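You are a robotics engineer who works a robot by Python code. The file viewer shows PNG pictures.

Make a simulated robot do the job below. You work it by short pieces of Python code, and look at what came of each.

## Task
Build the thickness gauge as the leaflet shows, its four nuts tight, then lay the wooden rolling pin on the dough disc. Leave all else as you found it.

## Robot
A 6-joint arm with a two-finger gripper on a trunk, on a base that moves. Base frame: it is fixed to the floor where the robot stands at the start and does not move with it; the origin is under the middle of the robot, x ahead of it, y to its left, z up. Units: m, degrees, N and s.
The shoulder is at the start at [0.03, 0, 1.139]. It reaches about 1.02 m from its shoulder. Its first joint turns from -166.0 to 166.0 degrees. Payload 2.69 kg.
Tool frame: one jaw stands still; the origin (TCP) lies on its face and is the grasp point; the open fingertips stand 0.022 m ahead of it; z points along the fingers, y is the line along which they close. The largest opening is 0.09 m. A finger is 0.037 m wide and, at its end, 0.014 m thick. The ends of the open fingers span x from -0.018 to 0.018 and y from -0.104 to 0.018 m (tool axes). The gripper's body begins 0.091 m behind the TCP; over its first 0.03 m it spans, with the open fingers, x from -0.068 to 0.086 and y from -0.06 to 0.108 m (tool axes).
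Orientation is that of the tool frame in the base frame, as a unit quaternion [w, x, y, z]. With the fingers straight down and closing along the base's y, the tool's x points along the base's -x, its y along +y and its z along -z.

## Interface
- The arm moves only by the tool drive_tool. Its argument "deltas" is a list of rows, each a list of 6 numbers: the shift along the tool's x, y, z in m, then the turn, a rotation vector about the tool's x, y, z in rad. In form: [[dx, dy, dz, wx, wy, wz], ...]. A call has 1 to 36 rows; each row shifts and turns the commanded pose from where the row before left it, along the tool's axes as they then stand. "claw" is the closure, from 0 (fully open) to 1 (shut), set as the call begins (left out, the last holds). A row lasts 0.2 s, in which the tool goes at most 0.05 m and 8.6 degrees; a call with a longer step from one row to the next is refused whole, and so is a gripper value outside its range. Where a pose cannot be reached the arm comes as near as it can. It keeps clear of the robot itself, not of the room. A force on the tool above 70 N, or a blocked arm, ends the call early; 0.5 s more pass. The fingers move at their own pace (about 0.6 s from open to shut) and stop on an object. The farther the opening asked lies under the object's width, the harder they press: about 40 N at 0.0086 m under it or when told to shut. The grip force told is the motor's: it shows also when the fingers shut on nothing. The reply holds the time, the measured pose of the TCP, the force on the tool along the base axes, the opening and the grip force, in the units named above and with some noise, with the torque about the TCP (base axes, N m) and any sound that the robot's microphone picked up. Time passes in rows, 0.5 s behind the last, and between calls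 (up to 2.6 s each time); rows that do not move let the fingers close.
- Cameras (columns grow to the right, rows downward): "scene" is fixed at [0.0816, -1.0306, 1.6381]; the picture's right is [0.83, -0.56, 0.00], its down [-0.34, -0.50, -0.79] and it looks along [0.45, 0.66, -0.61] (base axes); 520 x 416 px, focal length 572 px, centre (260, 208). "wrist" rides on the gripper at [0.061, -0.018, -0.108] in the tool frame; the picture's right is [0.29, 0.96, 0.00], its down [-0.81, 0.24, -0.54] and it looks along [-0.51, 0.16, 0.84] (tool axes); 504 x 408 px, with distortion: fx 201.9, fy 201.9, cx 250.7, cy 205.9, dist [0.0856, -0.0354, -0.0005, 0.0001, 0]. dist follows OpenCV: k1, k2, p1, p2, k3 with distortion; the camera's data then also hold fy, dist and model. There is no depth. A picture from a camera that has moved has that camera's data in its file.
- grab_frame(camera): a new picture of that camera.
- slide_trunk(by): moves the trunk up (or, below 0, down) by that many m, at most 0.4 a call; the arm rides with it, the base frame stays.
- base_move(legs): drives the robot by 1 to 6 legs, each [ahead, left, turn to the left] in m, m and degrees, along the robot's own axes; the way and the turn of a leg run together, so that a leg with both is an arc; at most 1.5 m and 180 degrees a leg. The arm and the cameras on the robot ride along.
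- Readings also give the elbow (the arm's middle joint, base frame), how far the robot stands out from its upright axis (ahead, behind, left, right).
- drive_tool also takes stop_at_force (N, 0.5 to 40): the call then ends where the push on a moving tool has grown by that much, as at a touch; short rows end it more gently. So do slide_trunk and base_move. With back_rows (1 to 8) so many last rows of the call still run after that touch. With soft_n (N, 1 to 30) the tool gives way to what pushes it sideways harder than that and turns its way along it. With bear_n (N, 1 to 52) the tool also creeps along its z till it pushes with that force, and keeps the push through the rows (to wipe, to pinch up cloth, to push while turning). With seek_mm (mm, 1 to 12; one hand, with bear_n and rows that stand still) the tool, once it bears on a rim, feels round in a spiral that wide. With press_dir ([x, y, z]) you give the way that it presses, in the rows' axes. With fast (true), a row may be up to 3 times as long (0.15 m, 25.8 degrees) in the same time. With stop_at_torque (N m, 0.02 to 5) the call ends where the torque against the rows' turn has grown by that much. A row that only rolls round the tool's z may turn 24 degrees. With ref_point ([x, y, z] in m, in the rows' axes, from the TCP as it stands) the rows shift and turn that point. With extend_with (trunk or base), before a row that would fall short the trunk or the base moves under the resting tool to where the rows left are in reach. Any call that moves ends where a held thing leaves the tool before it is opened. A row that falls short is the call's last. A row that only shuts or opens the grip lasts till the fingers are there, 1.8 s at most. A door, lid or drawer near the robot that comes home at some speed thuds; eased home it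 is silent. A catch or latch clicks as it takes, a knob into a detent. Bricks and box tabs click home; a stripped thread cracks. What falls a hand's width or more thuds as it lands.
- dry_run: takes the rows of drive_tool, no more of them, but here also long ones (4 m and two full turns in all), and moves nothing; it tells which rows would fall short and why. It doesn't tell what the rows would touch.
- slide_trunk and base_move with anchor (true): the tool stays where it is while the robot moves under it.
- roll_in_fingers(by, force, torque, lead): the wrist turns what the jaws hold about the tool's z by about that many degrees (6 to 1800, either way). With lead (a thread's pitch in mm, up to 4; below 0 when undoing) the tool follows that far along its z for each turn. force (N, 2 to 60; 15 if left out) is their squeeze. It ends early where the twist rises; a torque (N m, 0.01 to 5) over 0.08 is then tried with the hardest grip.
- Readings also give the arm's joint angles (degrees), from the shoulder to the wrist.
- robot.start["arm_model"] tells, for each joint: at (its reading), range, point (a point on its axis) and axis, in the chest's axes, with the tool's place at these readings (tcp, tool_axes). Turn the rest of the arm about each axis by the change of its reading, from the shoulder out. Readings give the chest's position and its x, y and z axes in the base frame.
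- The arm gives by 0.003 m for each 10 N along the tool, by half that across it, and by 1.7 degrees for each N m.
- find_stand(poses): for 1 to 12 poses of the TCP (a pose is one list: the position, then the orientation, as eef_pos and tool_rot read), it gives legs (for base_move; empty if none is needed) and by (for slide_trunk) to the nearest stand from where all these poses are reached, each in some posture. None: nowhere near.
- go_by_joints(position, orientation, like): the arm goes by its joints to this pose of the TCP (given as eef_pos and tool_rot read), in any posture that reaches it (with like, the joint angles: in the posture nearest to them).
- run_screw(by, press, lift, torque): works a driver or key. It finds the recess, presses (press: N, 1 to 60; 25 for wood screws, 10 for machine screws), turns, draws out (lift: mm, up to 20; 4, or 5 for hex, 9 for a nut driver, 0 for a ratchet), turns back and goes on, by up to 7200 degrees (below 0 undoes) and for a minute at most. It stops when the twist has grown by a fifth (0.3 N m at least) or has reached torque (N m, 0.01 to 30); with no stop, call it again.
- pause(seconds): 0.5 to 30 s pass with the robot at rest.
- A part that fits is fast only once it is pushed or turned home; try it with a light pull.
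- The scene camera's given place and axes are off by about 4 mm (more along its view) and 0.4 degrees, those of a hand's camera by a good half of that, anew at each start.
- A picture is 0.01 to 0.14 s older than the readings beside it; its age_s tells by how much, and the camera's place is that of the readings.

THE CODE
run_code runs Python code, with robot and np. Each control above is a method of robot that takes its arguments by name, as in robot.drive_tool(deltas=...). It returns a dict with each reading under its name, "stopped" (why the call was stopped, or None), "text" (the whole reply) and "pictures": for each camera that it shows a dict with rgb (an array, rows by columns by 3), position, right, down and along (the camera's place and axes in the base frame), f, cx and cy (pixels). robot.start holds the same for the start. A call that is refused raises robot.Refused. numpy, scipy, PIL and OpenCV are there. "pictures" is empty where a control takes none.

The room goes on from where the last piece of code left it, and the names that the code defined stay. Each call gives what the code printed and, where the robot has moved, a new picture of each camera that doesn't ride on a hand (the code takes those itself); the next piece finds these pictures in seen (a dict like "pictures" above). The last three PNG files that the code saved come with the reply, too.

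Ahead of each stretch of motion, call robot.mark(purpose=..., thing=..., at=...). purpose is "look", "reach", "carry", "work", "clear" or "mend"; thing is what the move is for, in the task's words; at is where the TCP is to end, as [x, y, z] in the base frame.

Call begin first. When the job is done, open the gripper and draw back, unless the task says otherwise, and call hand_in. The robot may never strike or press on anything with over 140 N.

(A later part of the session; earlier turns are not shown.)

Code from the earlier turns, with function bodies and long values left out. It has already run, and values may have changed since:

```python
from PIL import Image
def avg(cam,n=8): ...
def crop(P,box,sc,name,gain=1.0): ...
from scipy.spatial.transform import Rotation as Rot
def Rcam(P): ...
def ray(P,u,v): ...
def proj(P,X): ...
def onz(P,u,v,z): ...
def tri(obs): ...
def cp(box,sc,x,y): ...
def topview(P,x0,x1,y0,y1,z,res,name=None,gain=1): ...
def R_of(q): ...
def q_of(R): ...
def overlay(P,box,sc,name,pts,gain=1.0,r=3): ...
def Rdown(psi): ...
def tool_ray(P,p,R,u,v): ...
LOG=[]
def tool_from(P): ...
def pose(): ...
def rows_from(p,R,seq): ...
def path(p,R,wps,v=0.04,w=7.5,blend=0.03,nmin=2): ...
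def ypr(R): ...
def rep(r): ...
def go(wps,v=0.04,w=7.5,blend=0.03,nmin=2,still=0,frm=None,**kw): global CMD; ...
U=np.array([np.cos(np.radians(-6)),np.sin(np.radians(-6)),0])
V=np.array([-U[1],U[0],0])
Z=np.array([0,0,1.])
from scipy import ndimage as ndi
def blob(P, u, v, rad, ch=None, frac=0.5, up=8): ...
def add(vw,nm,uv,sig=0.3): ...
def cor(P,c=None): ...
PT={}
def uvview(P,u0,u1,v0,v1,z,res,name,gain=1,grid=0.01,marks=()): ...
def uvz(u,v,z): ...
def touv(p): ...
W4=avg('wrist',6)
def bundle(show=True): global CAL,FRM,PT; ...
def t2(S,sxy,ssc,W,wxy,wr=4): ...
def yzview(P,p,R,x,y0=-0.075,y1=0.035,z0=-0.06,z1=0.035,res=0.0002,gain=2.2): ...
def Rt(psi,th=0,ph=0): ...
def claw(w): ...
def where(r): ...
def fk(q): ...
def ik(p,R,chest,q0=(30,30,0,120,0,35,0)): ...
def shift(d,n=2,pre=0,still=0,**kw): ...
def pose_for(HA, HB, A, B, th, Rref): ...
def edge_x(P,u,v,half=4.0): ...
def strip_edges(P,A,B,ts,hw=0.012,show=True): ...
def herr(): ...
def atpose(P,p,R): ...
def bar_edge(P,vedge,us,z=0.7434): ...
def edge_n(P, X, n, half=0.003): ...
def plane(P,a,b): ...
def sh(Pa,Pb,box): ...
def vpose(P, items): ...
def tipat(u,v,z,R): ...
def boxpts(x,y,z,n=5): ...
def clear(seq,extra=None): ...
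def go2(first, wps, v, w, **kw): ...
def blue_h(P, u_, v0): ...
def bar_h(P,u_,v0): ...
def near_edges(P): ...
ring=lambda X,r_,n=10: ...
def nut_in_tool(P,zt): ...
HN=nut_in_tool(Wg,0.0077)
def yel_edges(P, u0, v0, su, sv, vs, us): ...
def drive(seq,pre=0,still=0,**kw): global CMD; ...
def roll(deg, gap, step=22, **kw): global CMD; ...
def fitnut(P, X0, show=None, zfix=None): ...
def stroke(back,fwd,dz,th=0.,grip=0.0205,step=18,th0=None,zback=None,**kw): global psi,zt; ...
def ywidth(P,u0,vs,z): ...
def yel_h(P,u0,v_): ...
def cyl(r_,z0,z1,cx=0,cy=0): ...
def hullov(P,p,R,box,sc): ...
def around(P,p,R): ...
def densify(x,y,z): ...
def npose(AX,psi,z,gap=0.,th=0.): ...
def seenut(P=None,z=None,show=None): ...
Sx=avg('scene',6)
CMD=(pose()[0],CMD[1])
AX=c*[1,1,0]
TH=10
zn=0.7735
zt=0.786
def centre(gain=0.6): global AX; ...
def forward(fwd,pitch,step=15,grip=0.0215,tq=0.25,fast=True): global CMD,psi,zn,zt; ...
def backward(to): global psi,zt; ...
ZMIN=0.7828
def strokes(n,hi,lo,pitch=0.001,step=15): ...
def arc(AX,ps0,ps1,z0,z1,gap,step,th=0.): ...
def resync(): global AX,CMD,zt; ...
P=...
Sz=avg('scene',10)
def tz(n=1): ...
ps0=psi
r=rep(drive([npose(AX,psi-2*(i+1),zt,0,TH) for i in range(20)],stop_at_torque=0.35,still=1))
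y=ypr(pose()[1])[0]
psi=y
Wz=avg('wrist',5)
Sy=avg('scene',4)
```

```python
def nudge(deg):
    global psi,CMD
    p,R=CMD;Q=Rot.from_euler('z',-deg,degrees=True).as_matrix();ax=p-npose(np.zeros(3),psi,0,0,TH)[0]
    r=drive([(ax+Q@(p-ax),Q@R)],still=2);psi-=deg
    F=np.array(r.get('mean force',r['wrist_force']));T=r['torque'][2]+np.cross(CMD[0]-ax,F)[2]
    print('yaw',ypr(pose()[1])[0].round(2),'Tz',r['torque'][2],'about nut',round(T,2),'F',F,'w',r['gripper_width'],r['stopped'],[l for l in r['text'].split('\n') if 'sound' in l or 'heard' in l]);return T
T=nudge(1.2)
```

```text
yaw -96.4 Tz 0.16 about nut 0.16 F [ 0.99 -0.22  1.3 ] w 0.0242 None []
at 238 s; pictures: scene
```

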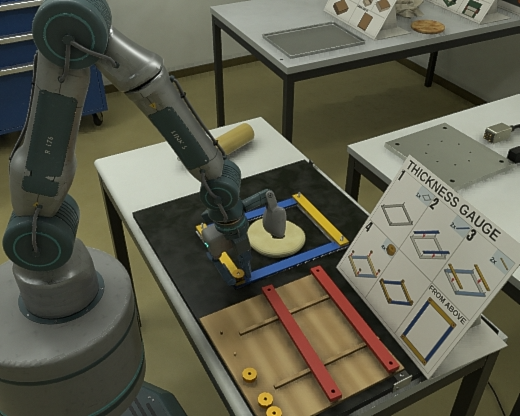

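```python
for i in range(4):
    T=nudge(1.2)
    if T>0.45:break
Wz=avg('wrist',5);print(seenut(Wz,0.772,'a.png')[1:])
Sy=avg('scene',4);print('gauge shift px',sh(Sx,Sy,(284,182,316,214)),sh(Sx,Sy,(318,222,350,254)))
```

```text
yaw -97.78 Tz 0.28 about nut 0.27 F [ 0.68 -0.87 -0.58] w 0.0242 None []
yaw -98.74 Tz 0.36 about nut 0.35 F [ 0.4  -1.38  0.34] w 0.0242 None []
yaw -100.06 Tz 0.37 about nut 0.36 F [ 0.18 -1.51  0.49] w 0.0242 None []
yaw -100.94 Tz 0.32 about nut 0.32 F [-2.28  0.98  0.51] w 0.0242 None []
(np.float64(6.0), np.float64(0.772), (np.float64(233.33), np.float64(184.18)))
gauge shift px [ 0.33 -0.08] [-0.1   0.09]
at 241 s; pictures: scene, a.png
```

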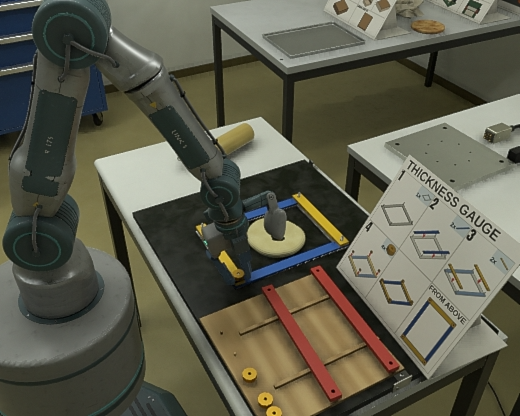

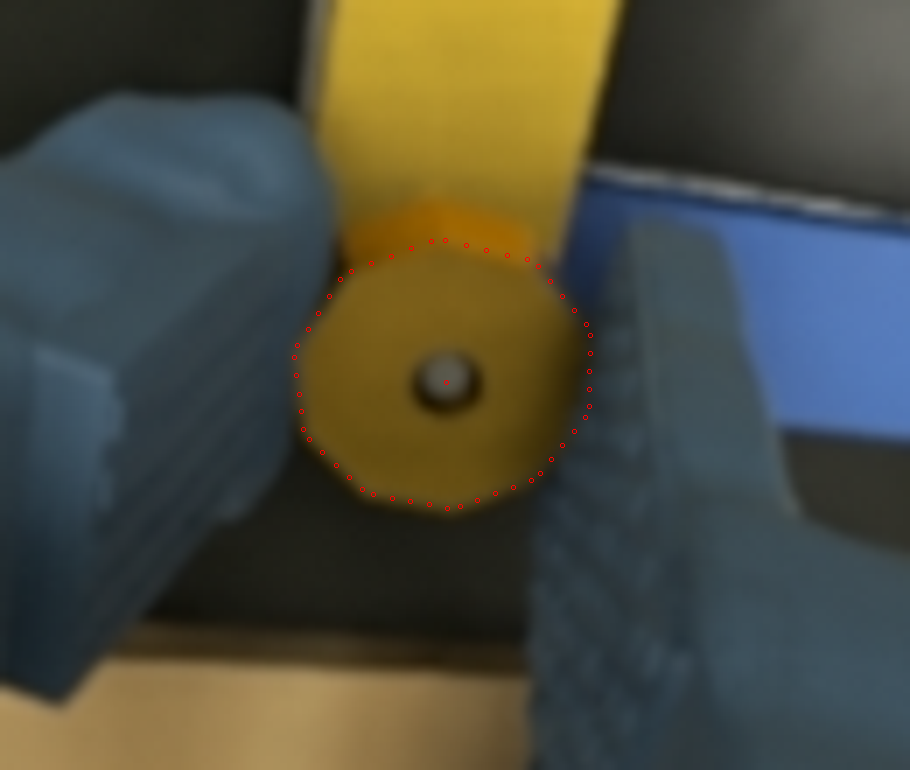

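```python
def firm(deg=18,tq=0.45,step=3):
    global psi,CMD
    p,R=CMD;ax=p-npose(np.zeros(3),psi,0,0,TH)[0];y0=ypr(pose()[1])[0];seq=[]
    for a in np.arange(step,deg+0.01,step):
        Q=Rot.from_euler('z',-a,degrees=True).as_matrix();seq.append((ax+Q@(p-ax),Q@R))
    r=rep(drive(seq,pre=1,claw=1.0,stop_at_torque=tq));d=(y0-ypr(pose()[1])[0]+180)%360-180;psi-=d if r['stopped'] else deg;print('turned',round(d,1));return r
r=firm()
Wz=avg('wrist',5);print(seenut(Wz,0.772,'a.png')[1:])
Sy=avg('scene',4);print('gauge shift px',sh(Sx,Sy,(284,182,316,214)),sh(Sx,Sy,(318,222,350,254)))
```

```text
t 243.8 stop None pos [ 0.5623 -0.2698  0.7826] ypr [-118.98    0.08   10.04] F [0.1, 0.0, 4.0] T [0.07, 0.17, 0.52] w 0.0251 ff 40.7
    {"joints allow a turn about the tool's z of": [70.0, -270.0]}
turned 18.0
(np.float64(31.5), np.float64(0.772), (np.float64(232.43), np.float64(183.55)))
gauge shift px [-0.04 -0.24] [-0.07  0.12]
at 244 s; pictures: scene, a.png
```

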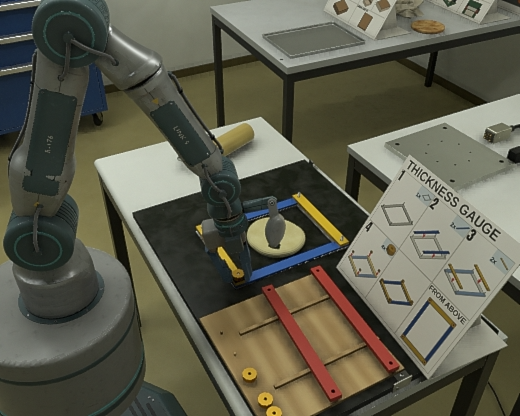

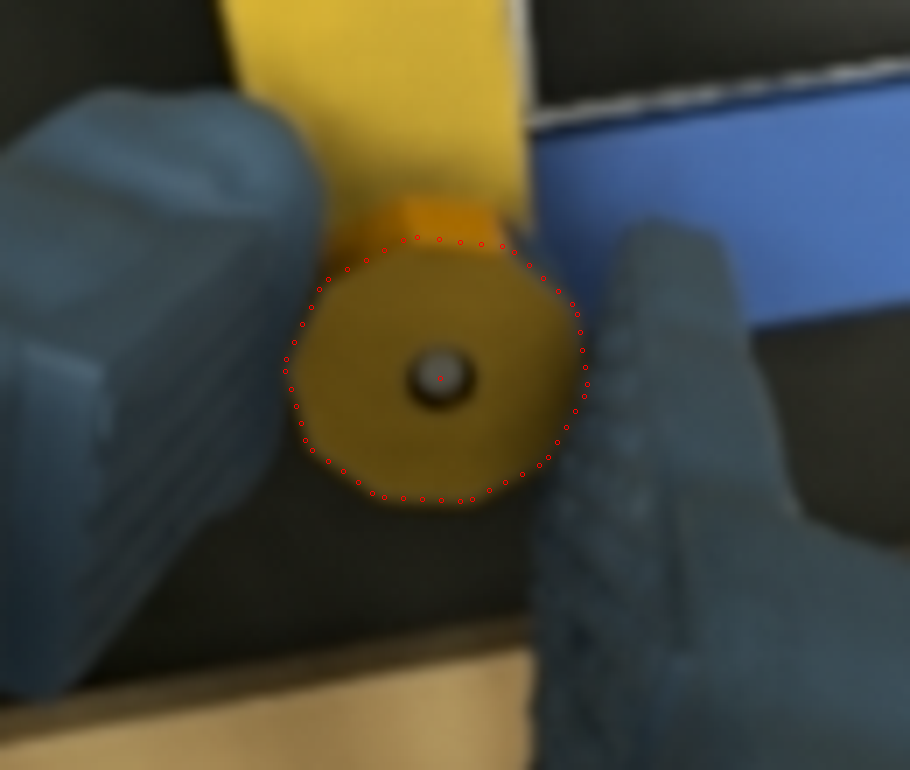

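```python
Sy=avg('scene',6);C=cor(Sy);ST={}
for k,xy in(('NL',(133,265)),('FL',(715,80)),('FR',(976,343))): ST[k]=onz(C,*cp((180,180),6,*xy),0.7706);print(k,touv(ST[k]))
def leave_and_reach(n,name):
    global CMD
    p,R=CMD;y=R[:,1]*[1,1,0]
    robot.mark(purpose='clear',thing='nut',at=[float(x) for x in p+0.04*Z])
    drive([(p+0.003*y+0.002*Z,R)],pre=1,claw=claw(0.035));p,R=CMD=pose()
    w=npose(n*[1,1,0],-96.2,0.797,0.003,5)
    robot.mark(purpose='reach',thing=name,at=[float(x) for x in w[0]-0.027*Z])
    return p,R,w
p,R,wN=leave_and_reach(PT['N2'],'second nut');TH=5
r=rep(drive(path(p,R,[(p+0.035*Z,R),(wN[0]+0.022*Z,wN[1]),wN],0.035,7.5,0.018),still=2));where(r)
Wd=avg('wrist',5);c,ph,zf,px=fitnut(Wd,PT['N2'],'a.png',0.762);print(touv(c),ph,zf)
Sy=avg('scene',8);overlay(cor(Sy),(180,180,370,320),7,'b.png',list(ST.values()),1.3)
```

```text
NL [ 0.5797 -0.0111  0.7706]
FL [ 0.8508 -0.0149  0.7706]
FR [ 0.8484 -0.2118  0.7706]
t 247.9 stop None pos [ 0.4484 -0.4904  0.7965] ypr [-96.05   0.17   5.15] F [0.3, 0.3, -0.5] T [-0.06, 0.0, -0.01] w 0.0353 ff 0.0
    {'mean force': [-0.3, 0.17, 0.02], "joints allow a turn about the tool's z of": [140.0, -200.0]}
uv [ 0.4972 -0.4408  0.7965] [ 0.4975 -0.4403  0.7959]
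[ 0.4832 -0.4385  0.762 ] 9.0 0.7559951890316258
at 248 s; pictures: scene, a.png, b.png
```

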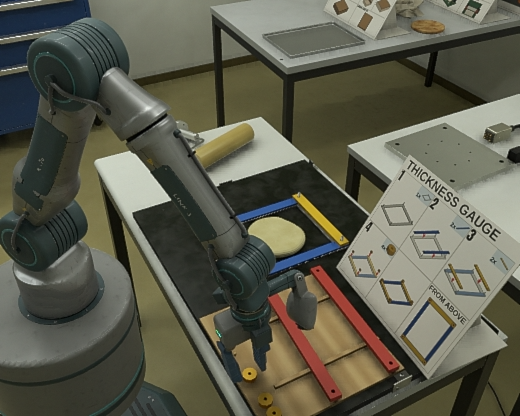

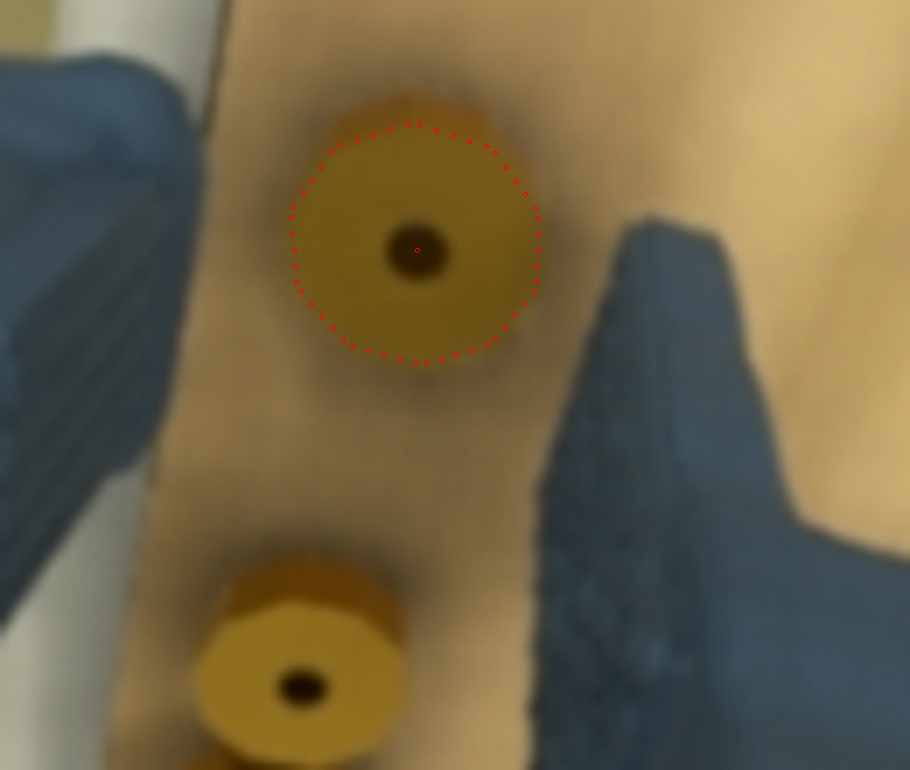

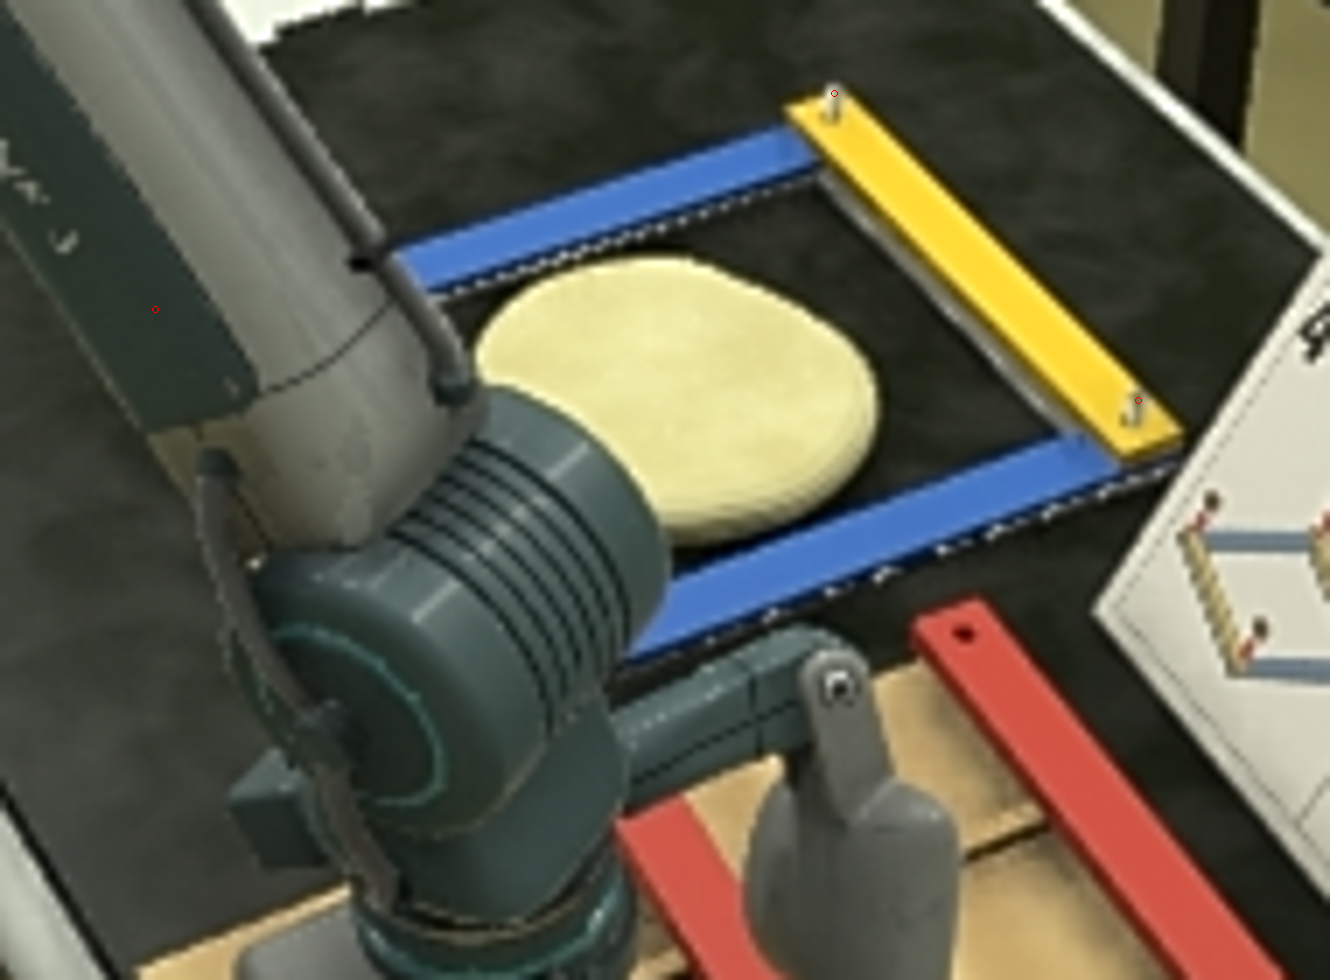

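```python
def pick_nut(c):
    global CMD,HN
    CMD=(pose()[0],CMD[1]);ax=c*[1,1,0]
    r=rep(drive(path(*CMD,[npose(ax,-96.2,0.782,0.003,0),npose(ax,-96.2,0.7695,0.001,0)],0.005,2,0.002),stop_at_force=5))
    assert pose()[0][2]<0.7725
    r=rep(drive([],still=2,claw=claw(0.0205)));assert r['finger_force']>8
    P=avg('wrist',4);zt_=np.mean([pose()[0][2],r['eef_pos'][2],LOG[-2][2][2],LOG[-2][0][2],CMD[0][2]])-0.762
    HN=nut_in_tool(P,zt_);crop(P,(170,130,300,240),5,'c.png',1.5)
def carry_nut(A,ps,name,via=()):
    global CMD,psi
    p,R=CMD;RN=Rt(ps);q=A+0.062*Z-RN@HN
    robot.mark(purpose='carry',thing=name,at=[float(x) for x in q-0.056*Z])
    p1=p+0.05*Z;wps=[(p1,R)]+(list(via) if via else [((p1+q)/2,Rt((ps-96.2)/2))])+[(q,RN)]
    seq=path(p,R,wps,0.04,8.3,0.02);cl=clear(seq).min();print('leaflet clearance',cl);assert cl>0.012
    seq1,seq2=seq[:33],seq[33:]
    r=drive(seq1,still=0 if seq2 else 3)
    if seq2:r=drive(seq2,still=3)
    rep(r);psi=ps;print(r['joint angles'])
pick_nut(c)
carry_nut(ST['NL'],130,'second nut')
Wb=avg('wrist',6);nut_in_tool(Wb,HN[2])
overlay(cor(Wb),(170,100,320,230),8,'a.png',[ST['NL']],1.3)
```

```text
t 250.0 stop None pos [ 0.4481 -0.4869  0.7697] ypr [-96.11  -0.12   0.13] F [-0.2, -0.1, 0.6] T [-0.01, -0.01, 0.01] w 0.0353 ff 0.0
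    {"joints allow a turn about the tool's z of": [130.0, -210.0]}
t 251.0 stop None pos [ 0.4477 -0.4866  0.7701] ypr [-96.12  -0.07   0.03] F [-1.1, 1.3, 1.6] T [0.03, 0.03, -0.03] w 0.0256 ff 22.3
    {'mean force': [-0.66, 0.11, 0.61], "joints allow a turn about the tool's z of": [130.0, -210.0]}
nut px [230.75 186.48   9.81] tool [-0.0009 -0.0129  0.0081]
leaflet clearance 0.21420709175126165
t 257.9 stop None pos [ 0.5656 -0.0782  0.8416] ypr [130.09   0.1   -0.17] F [0.0, 0.8, -0.7] T [-0.03, 0.02, -0.01] w 0.0256 ff 22.5
    {'mean force': [0.0, -0.22, -0.38], "joints allow a turn about the tool's z of": [300.0, -40.0]}
[-3.7, 5.3, 0.0, 135.2, 0.0, 39.3, -126.3]
nut px [230.91 186.29   9.54] tool [-0.0008 -0.0129  0.0081]
at 258 s; pictures: scene, c.png, a.png
```

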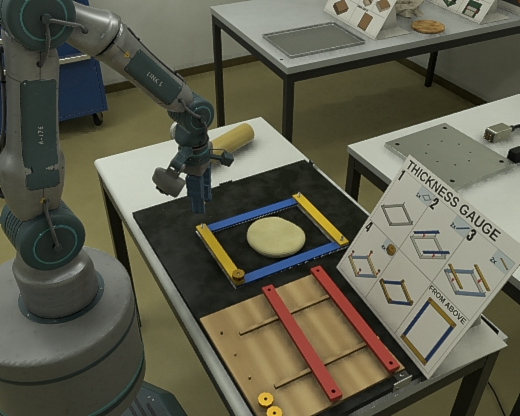

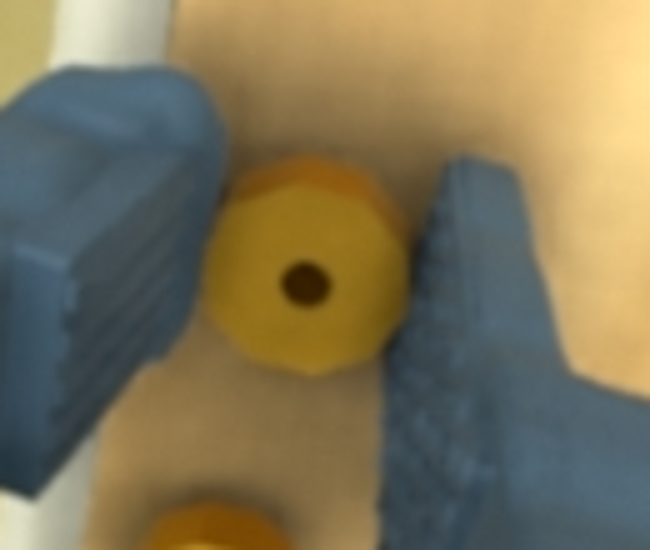

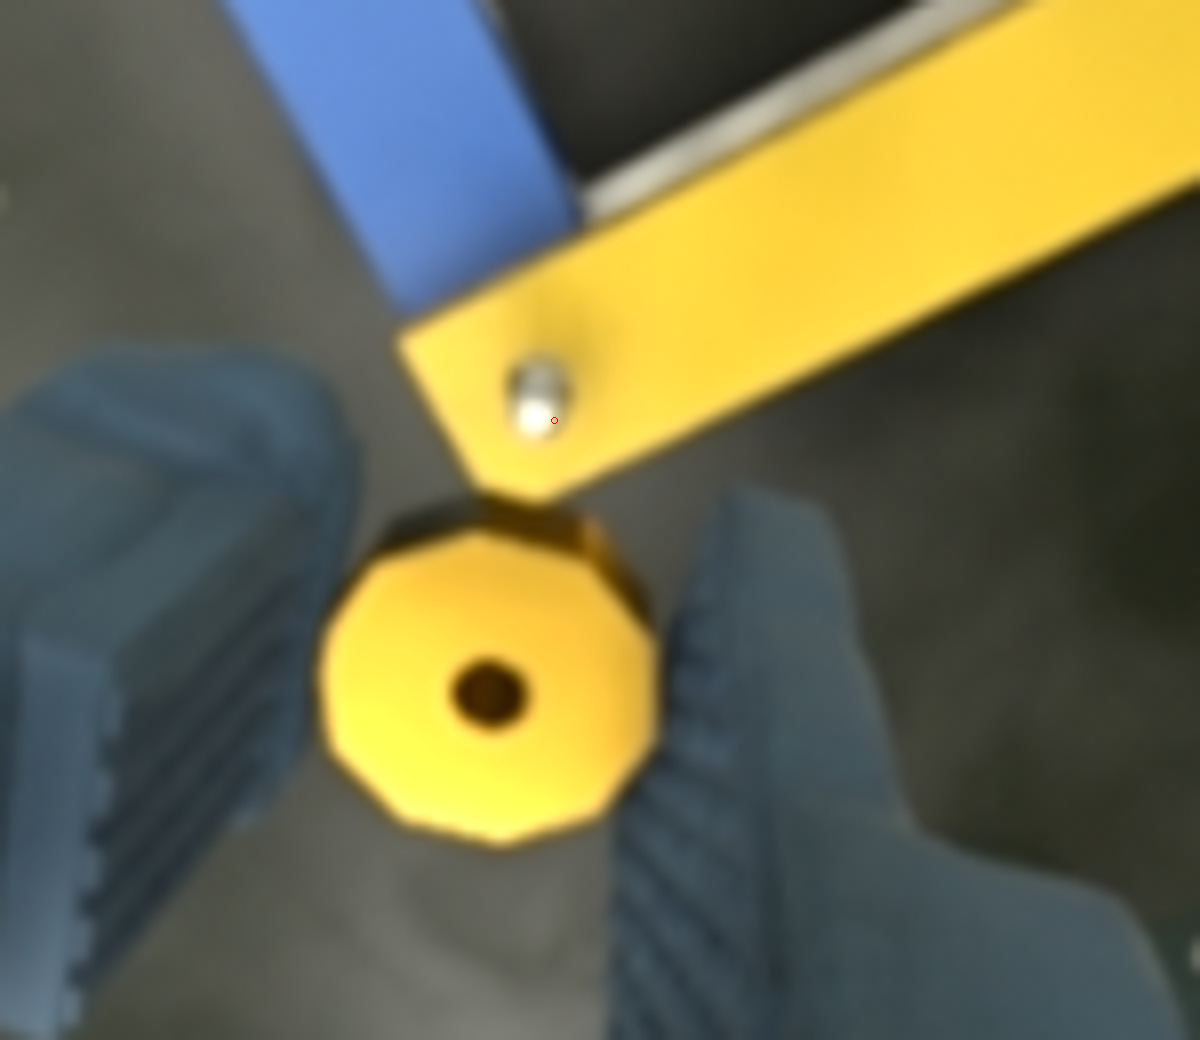

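```python
import inspect
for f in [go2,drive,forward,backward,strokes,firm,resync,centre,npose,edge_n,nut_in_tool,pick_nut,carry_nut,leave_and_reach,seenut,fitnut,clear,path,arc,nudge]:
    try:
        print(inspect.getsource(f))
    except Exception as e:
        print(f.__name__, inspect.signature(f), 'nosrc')
A=onz(cor(Wb),*cp((170,100),8,536,416),0.7706) if False else None
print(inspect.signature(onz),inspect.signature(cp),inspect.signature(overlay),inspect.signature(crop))
print(ST,HN,CMD,psi,TH,ZMIN)
```

```text
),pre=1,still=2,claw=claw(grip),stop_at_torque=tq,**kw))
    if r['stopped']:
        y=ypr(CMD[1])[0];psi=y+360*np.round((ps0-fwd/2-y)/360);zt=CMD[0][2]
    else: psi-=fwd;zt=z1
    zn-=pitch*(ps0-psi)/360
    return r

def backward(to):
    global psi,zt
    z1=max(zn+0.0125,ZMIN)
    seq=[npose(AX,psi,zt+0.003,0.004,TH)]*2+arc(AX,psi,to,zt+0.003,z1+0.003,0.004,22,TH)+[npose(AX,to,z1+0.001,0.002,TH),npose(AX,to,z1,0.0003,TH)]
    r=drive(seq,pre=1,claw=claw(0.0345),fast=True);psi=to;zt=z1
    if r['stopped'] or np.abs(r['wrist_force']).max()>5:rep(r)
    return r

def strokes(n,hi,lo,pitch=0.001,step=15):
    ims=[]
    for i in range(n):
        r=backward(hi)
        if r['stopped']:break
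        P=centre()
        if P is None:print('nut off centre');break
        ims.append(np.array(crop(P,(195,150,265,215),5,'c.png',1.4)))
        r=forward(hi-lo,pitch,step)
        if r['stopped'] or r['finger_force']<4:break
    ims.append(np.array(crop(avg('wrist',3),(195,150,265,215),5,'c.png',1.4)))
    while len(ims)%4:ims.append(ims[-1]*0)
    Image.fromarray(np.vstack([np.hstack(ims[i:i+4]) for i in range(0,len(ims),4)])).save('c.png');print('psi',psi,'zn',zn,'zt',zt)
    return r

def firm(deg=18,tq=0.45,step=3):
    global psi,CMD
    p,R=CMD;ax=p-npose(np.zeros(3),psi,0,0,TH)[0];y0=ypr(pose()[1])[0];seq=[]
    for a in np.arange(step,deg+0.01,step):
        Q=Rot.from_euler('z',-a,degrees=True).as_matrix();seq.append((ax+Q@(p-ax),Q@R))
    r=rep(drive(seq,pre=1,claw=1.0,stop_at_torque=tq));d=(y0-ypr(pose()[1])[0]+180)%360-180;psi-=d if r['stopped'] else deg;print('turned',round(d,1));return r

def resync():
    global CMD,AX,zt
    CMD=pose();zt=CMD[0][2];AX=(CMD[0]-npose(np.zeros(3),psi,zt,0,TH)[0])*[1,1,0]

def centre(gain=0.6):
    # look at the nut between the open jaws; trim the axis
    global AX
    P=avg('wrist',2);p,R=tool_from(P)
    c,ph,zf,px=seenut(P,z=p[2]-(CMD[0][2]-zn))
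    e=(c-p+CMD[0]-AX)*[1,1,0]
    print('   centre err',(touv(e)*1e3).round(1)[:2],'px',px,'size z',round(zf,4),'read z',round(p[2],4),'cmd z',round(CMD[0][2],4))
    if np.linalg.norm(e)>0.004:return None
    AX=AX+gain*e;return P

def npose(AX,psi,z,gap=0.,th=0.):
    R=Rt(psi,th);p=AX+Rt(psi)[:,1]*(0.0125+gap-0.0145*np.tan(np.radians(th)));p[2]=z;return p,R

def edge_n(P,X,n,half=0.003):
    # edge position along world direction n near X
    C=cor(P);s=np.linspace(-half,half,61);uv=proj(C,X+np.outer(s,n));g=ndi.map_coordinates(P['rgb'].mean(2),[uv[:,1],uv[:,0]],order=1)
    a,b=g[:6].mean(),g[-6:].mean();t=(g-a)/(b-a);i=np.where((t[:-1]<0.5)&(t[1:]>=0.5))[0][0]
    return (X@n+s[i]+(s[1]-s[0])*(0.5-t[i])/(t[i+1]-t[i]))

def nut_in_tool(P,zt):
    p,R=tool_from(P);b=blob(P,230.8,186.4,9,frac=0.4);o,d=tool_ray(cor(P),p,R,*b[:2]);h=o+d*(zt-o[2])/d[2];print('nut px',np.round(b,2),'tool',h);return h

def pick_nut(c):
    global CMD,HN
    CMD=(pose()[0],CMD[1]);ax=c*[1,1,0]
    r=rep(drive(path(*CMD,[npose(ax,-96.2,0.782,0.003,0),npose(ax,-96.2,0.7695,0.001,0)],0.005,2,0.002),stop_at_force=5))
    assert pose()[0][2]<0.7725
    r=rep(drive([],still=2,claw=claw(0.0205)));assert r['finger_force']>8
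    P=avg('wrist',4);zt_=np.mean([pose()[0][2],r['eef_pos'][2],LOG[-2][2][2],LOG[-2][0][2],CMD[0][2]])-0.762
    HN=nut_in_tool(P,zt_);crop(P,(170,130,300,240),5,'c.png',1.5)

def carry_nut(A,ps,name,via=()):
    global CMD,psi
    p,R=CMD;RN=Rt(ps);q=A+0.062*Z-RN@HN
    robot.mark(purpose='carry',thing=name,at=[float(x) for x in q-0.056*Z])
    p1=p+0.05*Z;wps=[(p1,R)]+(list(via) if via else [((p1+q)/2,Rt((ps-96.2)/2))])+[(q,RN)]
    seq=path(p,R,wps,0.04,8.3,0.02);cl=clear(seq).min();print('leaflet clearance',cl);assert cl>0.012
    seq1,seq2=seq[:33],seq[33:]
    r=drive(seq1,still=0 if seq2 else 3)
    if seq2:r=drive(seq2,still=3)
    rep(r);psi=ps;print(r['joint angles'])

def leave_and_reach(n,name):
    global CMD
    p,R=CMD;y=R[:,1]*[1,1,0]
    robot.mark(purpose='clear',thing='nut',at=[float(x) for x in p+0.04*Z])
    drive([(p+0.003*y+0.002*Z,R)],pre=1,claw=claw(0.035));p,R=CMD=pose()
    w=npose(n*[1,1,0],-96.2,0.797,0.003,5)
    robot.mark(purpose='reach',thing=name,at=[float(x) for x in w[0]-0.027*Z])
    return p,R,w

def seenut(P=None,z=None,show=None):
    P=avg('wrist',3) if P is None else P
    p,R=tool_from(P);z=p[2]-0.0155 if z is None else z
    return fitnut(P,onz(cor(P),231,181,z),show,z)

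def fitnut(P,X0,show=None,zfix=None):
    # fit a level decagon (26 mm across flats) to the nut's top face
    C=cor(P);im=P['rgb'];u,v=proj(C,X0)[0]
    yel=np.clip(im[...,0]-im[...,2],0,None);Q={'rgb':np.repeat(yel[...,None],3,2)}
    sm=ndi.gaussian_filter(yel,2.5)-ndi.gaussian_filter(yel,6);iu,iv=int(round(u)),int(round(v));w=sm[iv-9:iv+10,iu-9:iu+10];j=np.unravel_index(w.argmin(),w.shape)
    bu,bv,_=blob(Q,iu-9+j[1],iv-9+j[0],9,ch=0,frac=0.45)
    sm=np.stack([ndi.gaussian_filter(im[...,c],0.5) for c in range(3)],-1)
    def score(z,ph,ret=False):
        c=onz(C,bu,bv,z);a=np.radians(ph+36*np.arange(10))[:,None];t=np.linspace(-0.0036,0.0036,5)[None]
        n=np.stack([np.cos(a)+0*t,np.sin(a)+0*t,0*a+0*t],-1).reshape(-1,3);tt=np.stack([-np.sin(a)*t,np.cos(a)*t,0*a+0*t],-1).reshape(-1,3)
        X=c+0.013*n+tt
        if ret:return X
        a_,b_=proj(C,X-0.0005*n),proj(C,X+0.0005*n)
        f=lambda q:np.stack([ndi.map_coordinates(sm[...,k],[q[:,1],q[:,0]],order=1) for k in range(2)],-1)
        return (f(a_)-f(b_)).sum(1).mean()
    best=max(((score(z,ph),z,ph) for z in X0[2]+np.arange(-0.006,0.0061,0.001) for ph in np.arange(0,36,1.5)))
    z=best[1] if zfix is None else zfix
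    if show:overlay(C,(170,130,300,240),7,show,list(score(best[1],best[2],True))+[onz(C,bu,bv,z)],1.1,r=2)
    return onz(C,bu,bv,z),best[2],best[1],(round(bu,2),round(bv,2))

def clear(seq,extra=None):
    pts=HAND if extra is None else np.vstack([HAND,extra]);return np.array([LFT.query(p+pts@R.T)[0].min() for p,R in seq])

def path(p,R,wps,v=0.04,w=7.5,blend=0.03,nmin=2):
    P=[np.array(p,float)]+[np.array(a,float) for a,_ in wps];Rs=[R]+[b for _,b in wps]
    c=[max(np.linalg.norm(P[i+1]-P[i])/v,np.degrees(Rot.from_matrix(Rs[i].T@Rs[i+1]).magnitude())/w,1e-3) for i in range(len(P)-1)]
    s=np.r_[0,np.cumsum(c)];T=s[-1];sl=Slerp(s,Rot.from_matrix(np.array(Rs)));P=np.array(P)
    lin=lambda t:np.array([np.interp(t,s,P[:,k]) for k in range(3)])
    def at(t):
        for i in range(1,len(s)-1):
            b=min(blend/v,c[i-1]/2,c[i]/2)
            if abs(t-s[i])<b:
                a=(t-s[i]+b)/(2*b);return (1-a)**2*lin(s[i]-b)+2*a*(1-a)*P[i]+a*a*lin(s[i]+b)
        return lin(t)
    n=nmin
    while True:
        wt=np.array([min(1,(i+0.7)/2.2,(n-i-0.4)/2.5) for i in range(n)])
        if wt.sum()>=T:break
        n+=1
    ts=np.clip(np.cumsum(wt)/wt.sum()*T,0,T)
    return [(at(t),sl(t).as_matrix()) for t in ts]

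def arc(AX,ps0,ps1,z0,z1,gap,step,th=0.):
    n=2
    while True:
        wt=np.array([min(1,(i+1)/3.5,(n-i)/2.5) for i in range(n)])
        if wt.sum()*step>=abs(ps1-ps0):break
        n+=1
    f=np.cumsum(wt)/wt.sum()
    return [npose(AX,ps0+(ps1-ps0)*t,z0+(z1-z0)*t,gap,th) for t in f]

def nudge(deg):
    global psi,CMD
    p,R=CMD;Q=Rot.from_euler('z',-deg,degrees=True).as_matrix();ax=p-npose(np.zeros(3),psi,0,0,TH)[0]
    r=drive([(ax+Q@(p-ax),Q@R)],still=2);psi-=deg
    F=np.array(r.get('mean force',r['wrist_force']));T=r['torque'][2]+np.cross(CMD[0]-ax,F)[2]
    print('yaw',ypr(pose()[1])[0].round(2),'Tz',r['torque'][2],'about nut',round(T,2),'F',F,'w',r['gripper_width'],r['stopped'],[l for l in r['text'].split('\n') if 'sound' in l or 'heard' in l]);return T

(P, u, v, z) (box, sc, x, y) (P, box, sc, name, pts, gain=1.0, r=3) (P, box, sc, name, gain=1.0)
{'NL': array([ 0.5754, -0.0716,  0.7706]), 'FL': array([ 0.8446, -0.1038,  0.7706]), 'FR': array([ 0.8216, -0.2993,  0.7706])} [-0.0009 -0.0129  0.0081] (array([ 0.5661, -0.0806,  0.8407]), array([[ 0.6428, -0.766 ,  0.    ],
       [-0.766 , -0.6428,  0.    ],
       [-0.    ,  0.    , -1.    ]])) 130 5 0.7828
at 258 s; pictures: none, as the robot has not moved
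```

```python
Wc=avg('wrist',5)
A=onz(cor(Wb),*cp((170,100),8,536,416),0.7706)
print(A,touv(A))
overlay(cor(Wc),(170,100,300,240),7,'a.png',[A,ST['NL']],1.3,r=2)
crop(Wc,(0,0,504,408),2,'b.png',1.3)
Sc=avg('scene',4);crop(Sc,(0,0,520,416),2,'c.png',1.0)
```

```text
[ 0.5769 -0.0702  0.7706] [ 0.5811 -0.0095  0.7706]
at 258 s; pictures: a.png, b.png, c.png
```

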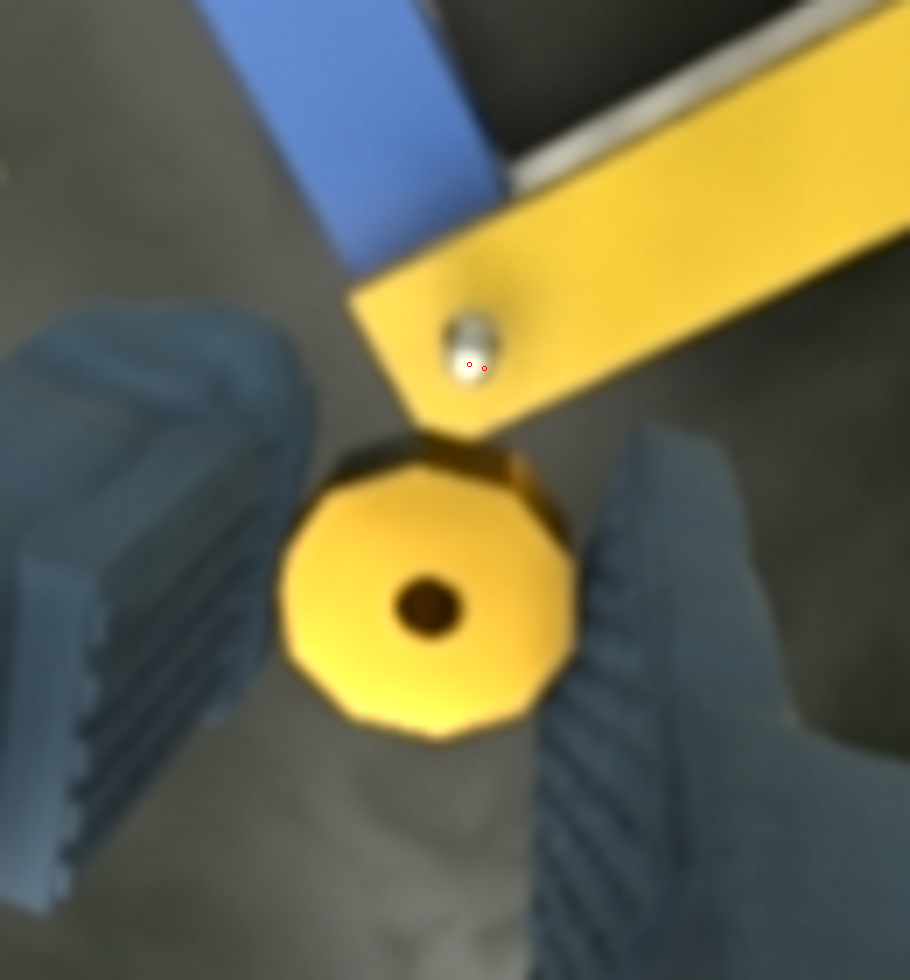

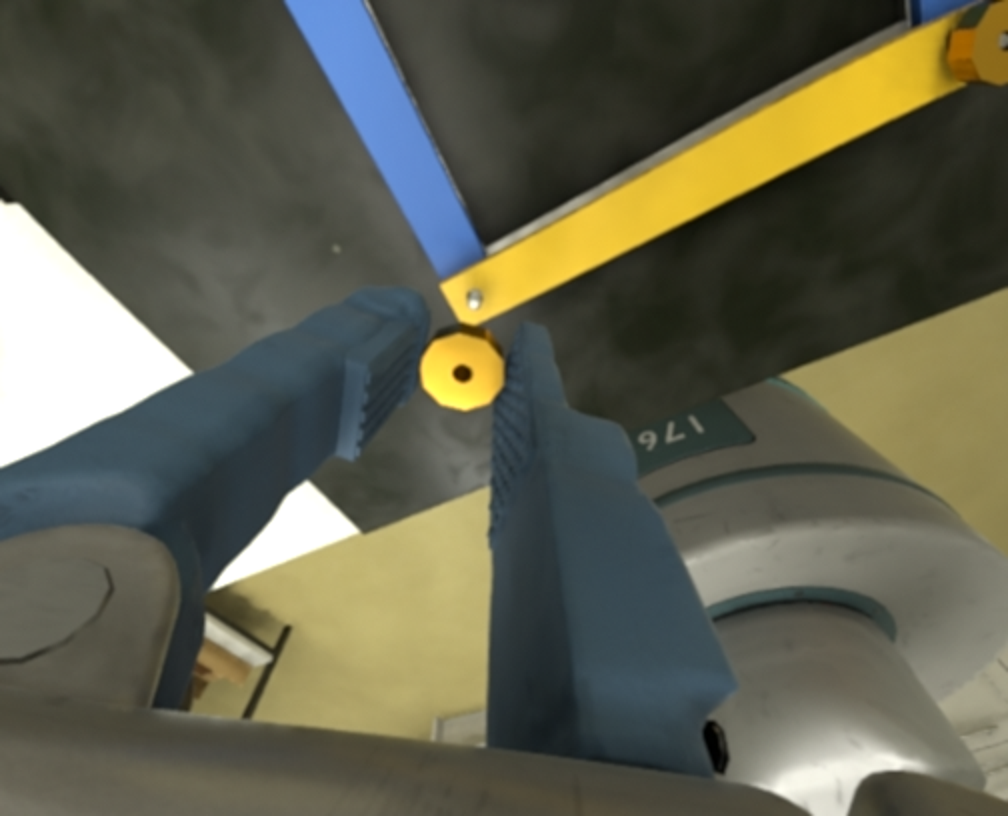

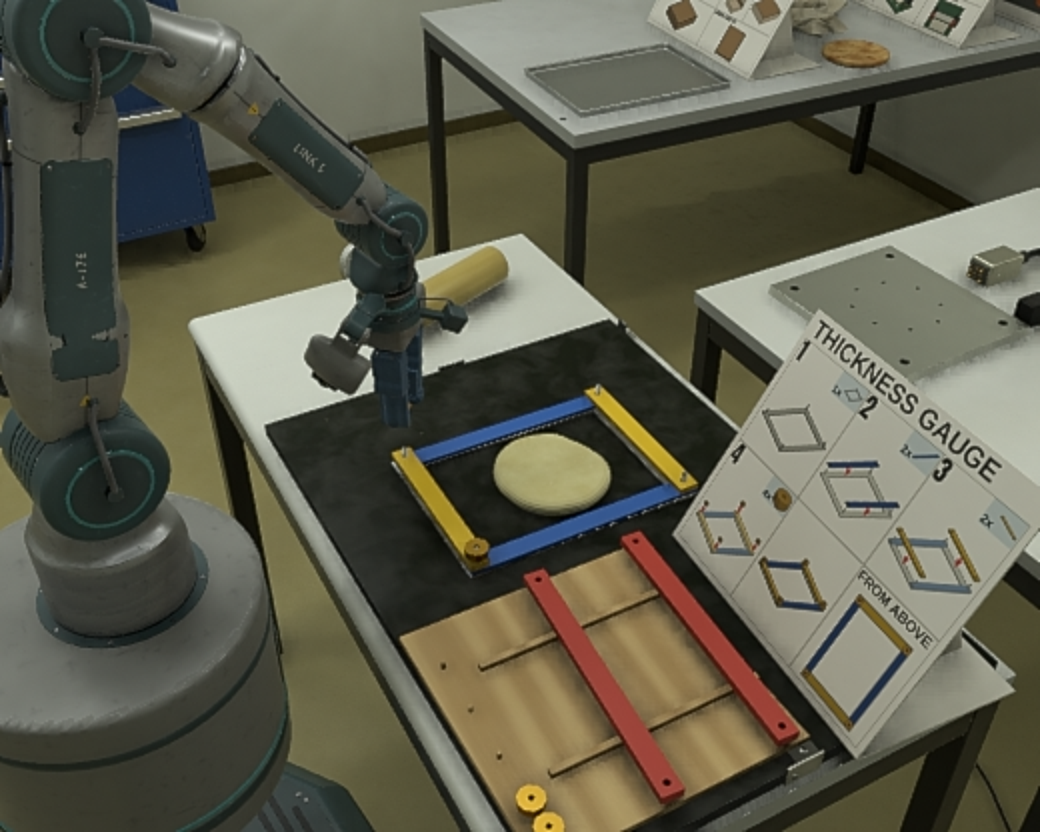

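```python
TH=0
A=onz(cor(Wc),*cp((170,100),7,470,365),0.7706);print(A)
p,R=tool_from(Wc);print(p,ypr(R))
HN=nut_in_tool(Wc,0.0081)
RN=Rt(130);q=A*[1,1,0]+0.790*Z-RN@HN
robot.mark(purpose='carry',thing='nut',at=[float(x) for x in q-0.014*Z])
r=go([(q,RN)],v=0.02,w=3,still=2,frm=(p,R))
Wd=avg('wrist',5);p2,R2=tool_from(Wd)
print('nut top',p2+R2@HN)
Y=A*[1,1,0]+0.7576*Z
overlay(cor(Wd),(150,60,350,240),5,'a.png',[A,Y,Y+0.0125*U-0.04*V,Y-0.0125*U-0.04*V,Y+0.0125*V+0.04*U-0.007*Z,Y-0.0125*V+0.04*U-0.007*Z],1.3,r=2)
```

```text
[ 0.5768 -0.0703  0.7706]
[ 0.5656 -0.0782  0.8416] [130.0874   0.1049  -0.1672]
nut px [230.91 186.29   9.54] tool [-0.0008 -0.0129  0.0081]
t 259.4 stop None pos [ 0.5665 -0.079   0.8001] ypr [130.04  -0.14   0.05] F [0.1, 0.2, -0.8] T [0.0, -0.02, 0.0] w 0.0256 ff 22.0
    {'mean force': [0.27, -0.03, -0.6], "joints allow a turn about the tool's z of": [300.0, -40.0]}
nut top [ 0.5758 -0.0701  0.792 ]
at 259 s; pictures: scene, a.png
```

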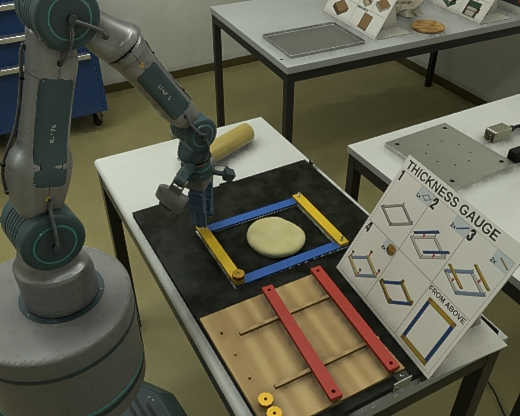

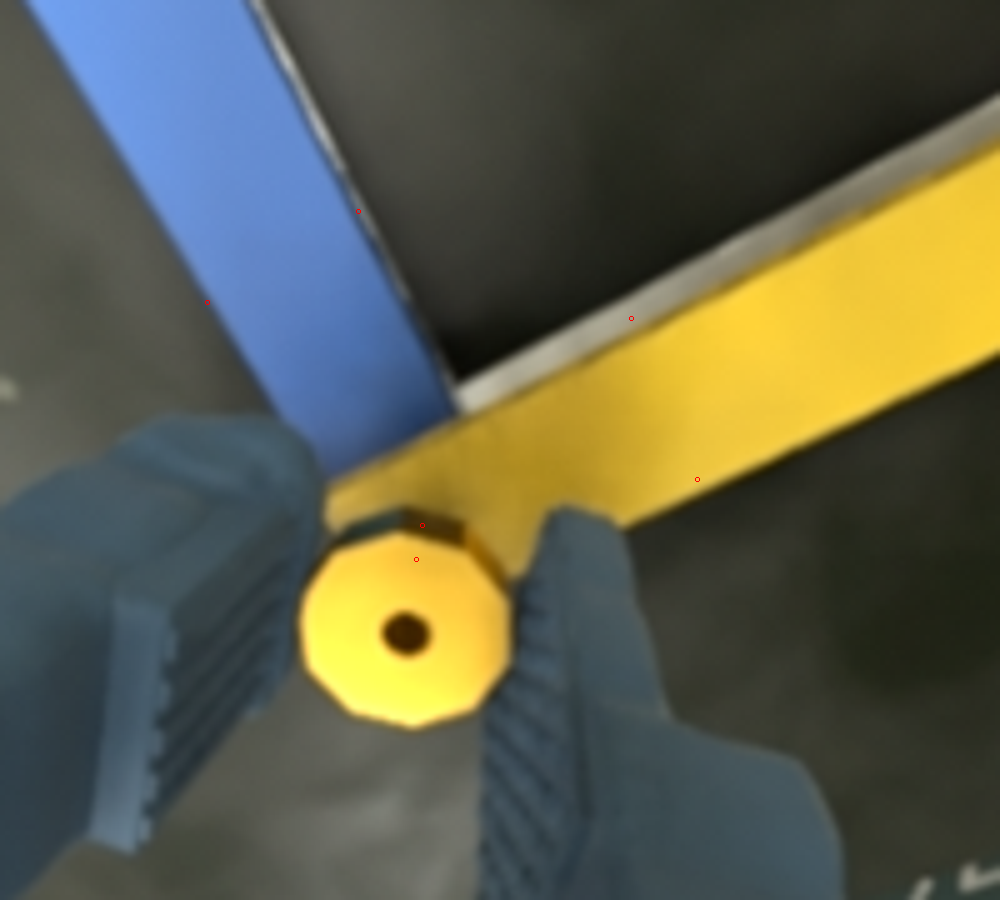

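```python
def edge_c(P,X,n,f,half=0.004):
    C=cor(P);s=np.linspace(-half,half,81);uv=proj(C,X+np.outer(s,n));g=ndi.map_coordinates(f(P['rgb']),[uv[:,1],uv[:,0]],order=1)
    a,b=g[:8].mean(),g[-8:].mean();t=(g-a)/(b-a);i=np.where((t[:-1]<0.5)&(t[1:]>=0.5))[0][0]
    return (X@n+s[i]+(s[1]-s[0])*(0.5-t[i])/(t[i+1]-t[i]))
fy=lambda im:im[...,0]-im[...,2]
fb=lambda im:im[...,2]-im[...,0]
fg=lambda im:im.mean(2)
for nm,P in(('c',Wc),('d',Wd)):
    print(nm)
    for d in(0.035,0.05,0.07):
        a=edge_c(P,Y+0.0115*U-d*V,U,fy)-A@U;b=edge_c(P,Y-0.0135*U-d*V,U,fy)-A@U;b2=edge_c(P,Y-0.0135*U-d*V,U,fg)-A@U
        print(' yellow',d,(np.array([a,b,b2,(a+b)/2,a-b])*1e3).round(2))
    for d in(0.035,0.05,0.07):
        a=edge_c(P,Y+0.0125*V+d*U-0.007*Z,V,fb)-A@V;b=edge_c(P,Y-0.0125*V+d*U-0.007*Z,V,fb)-A@V
        print(' blue',d,(np.array([a,b,(a+b)/2,a-b])*1e3).round(2))
print(touv(p2+R2@HN-A)*1e3)
```

```text
c
 yellow 0.035 [ 11.51 -13.28 -13.18  -0.88  24.79]
 yellow 0.05 [ 11.33 -13.39 -13.27  -1.03  24.72]
 yellow 0.07 [ 11.23 -13.68 -13.54  -1.23  24.92]
 blue 0.035 [ 12.28 -11.86   0.21  24.14]
 blue 0.05 [ 12.14 -11.99   0.07  24.13]
 blue 0.07 [ 11.9  -12.37  -0.23  24.28]
d
 yellow 0.035 [ 10.64 -14.55 -14.54  -1.95  25.19]
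 yellow 0.05 [ 10.47 -14.83 -14.77  -2.18  25.3 ]
 yellow 0.07 [ 10.36 -14.93 -14.88  -2.28  25.29]
 blue 0.035 [ 12.23 -11.97   0.13  24.2 ]
 blue 0.05 [ 11.97 -12.02  -0.03  23.98]
 blue 0.07 [ 11.68 -12.33  -0.33  24.01]
[-0.9688  0.084  21.3585]
at 259 s; pictures: none, as the robot has not moved
```

```python
p,R=CMD
d=0.0001*U-0.0003*V
seq=[(p+d,R)]+path(p+d,R,[(p+d-0.0165*Z,R)],0.0015,2,0.0005)
r=rep(drive(seq,still=2,stop_at_force=5))
We=avg('wrist',5);crop(We,(170,130,300,240),7,'a.png',1.3);print(tool_from(We)[0],r['eef_pos'],CMD[0])
```

```text
t 262.7 stop stopped in row 14: the force on the tool changed by as much as was asked; the commanded pose now lies on the row's line, as far along as the tool got pos [ 0.5677 -0.0798  0.7844] ypr [130.07  -0.06   0.17] F [0.8, -1.1, -0.3] T [-0.07, 0.05, -0.03] w 0.0256 ff 22.1
    {"joints allow a turn about the tool's z of": [300.0, -40.0], 'stopped in row 14': "the force on the tool changed by as much as was asked; the commanded pose now lies on the row's line, as far along as the tool got"}
[ 0.5677 -0.0798  0.7844] [0.5671, -0.0807, 0.7835] [ 0.5677 -0.0798  0.7844]
at 263 s; pictures: scene, a.png
```

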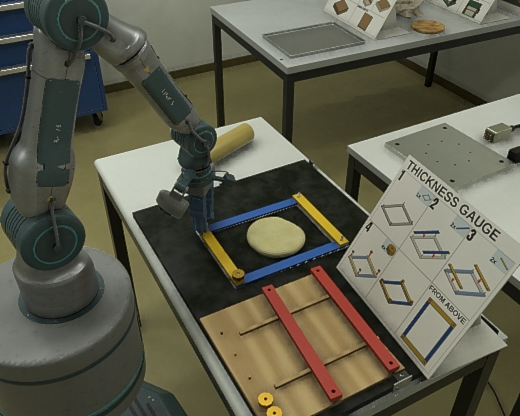

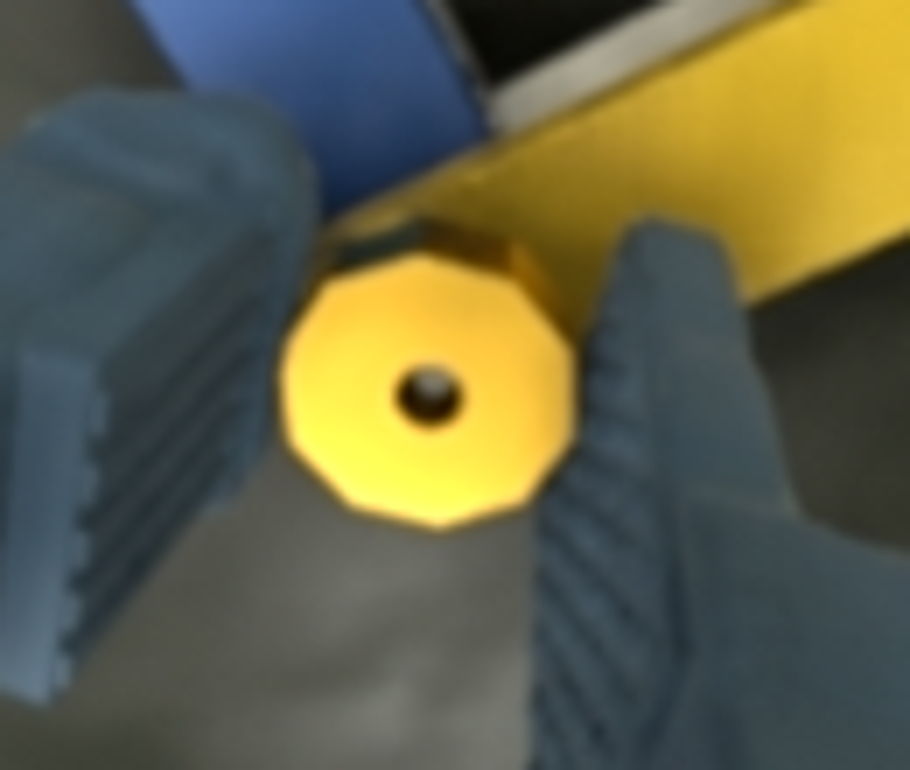

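```python
def first_stroke(deg,press=0.0004,step=12,tq=0.25):
    global psi,zt,zn,AX,CMD
    p,R=CMD;ax=p+R@HN;n=2
    while True:
        wt=np.array([min(1,(i+1)/3.5,(n-i)/2.5) for i in range(n)])
        if wt.sum()*step>=deg:break
        n+=1
    f=np.cumsum(wt)/wt.sum();seq=[]
    for t in f:
        Q=Rot.from_euler('z',-deg*t,degrees=True).as_matrix();seq.append((ax+Q@(p-ax)-Z*(0.001*deg*t/360+press*min(1,t*8)),Q@R))
    ps0=psi
    r=rep(drive(seq,still=2,fast=True,stop_at_torque=tq))
    if r['stopped']:
        y=ypr(CMD[1])[0];psi=y+360*np.round((ps0-deg/2-y)/360)
    else:psi-=deg
    zt=CMD[0][2];zn=zt-HN[2];AX=ax*[1,1,0]
    return r
CMD=((CMD[0]+np.array(r['eef_pos']))/2,Rt(130))
robot.mark(purpose='work',thing='nut',at=[float(x) for x in CMD[0]])
r=first_stroke(265)
We=avg('wrist',5);crop(We,(170,130,300,240),7,'a.png',1.3);print(psi,zt,zn,AX,tool_from(We)[0],r['eef_pos'],CMD[0]);nut_in_tool(We,0.0081)
```

```text
t 268.1 stop None pos [ 0.5864 -0.0793  0.7837] ypr [-135.     -0.02    0.03] F [-1.4, 3.6, -3.7] T [0.05, -0.06, 0.02] w 0.026 ff 22.8
    {'mean force': [-1.16, 3.39, -3.06], "joints allow a turn about the tool's z of": [30.0, -310.0]}
-135 0.7828224658821729 0.7747224658821729 [ 0.5767 -0.0714  0.    ] [ 0.5864 -0.0793  0.7837] [0.5871, -0.078, 0.7828] [ 0.5864 -0.0799  0.7828]
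nut px [230.72 186.18   9.42] tool [-0.0007 -0.013   0.0081]
at 268 s; pictures: scene, a.png
```

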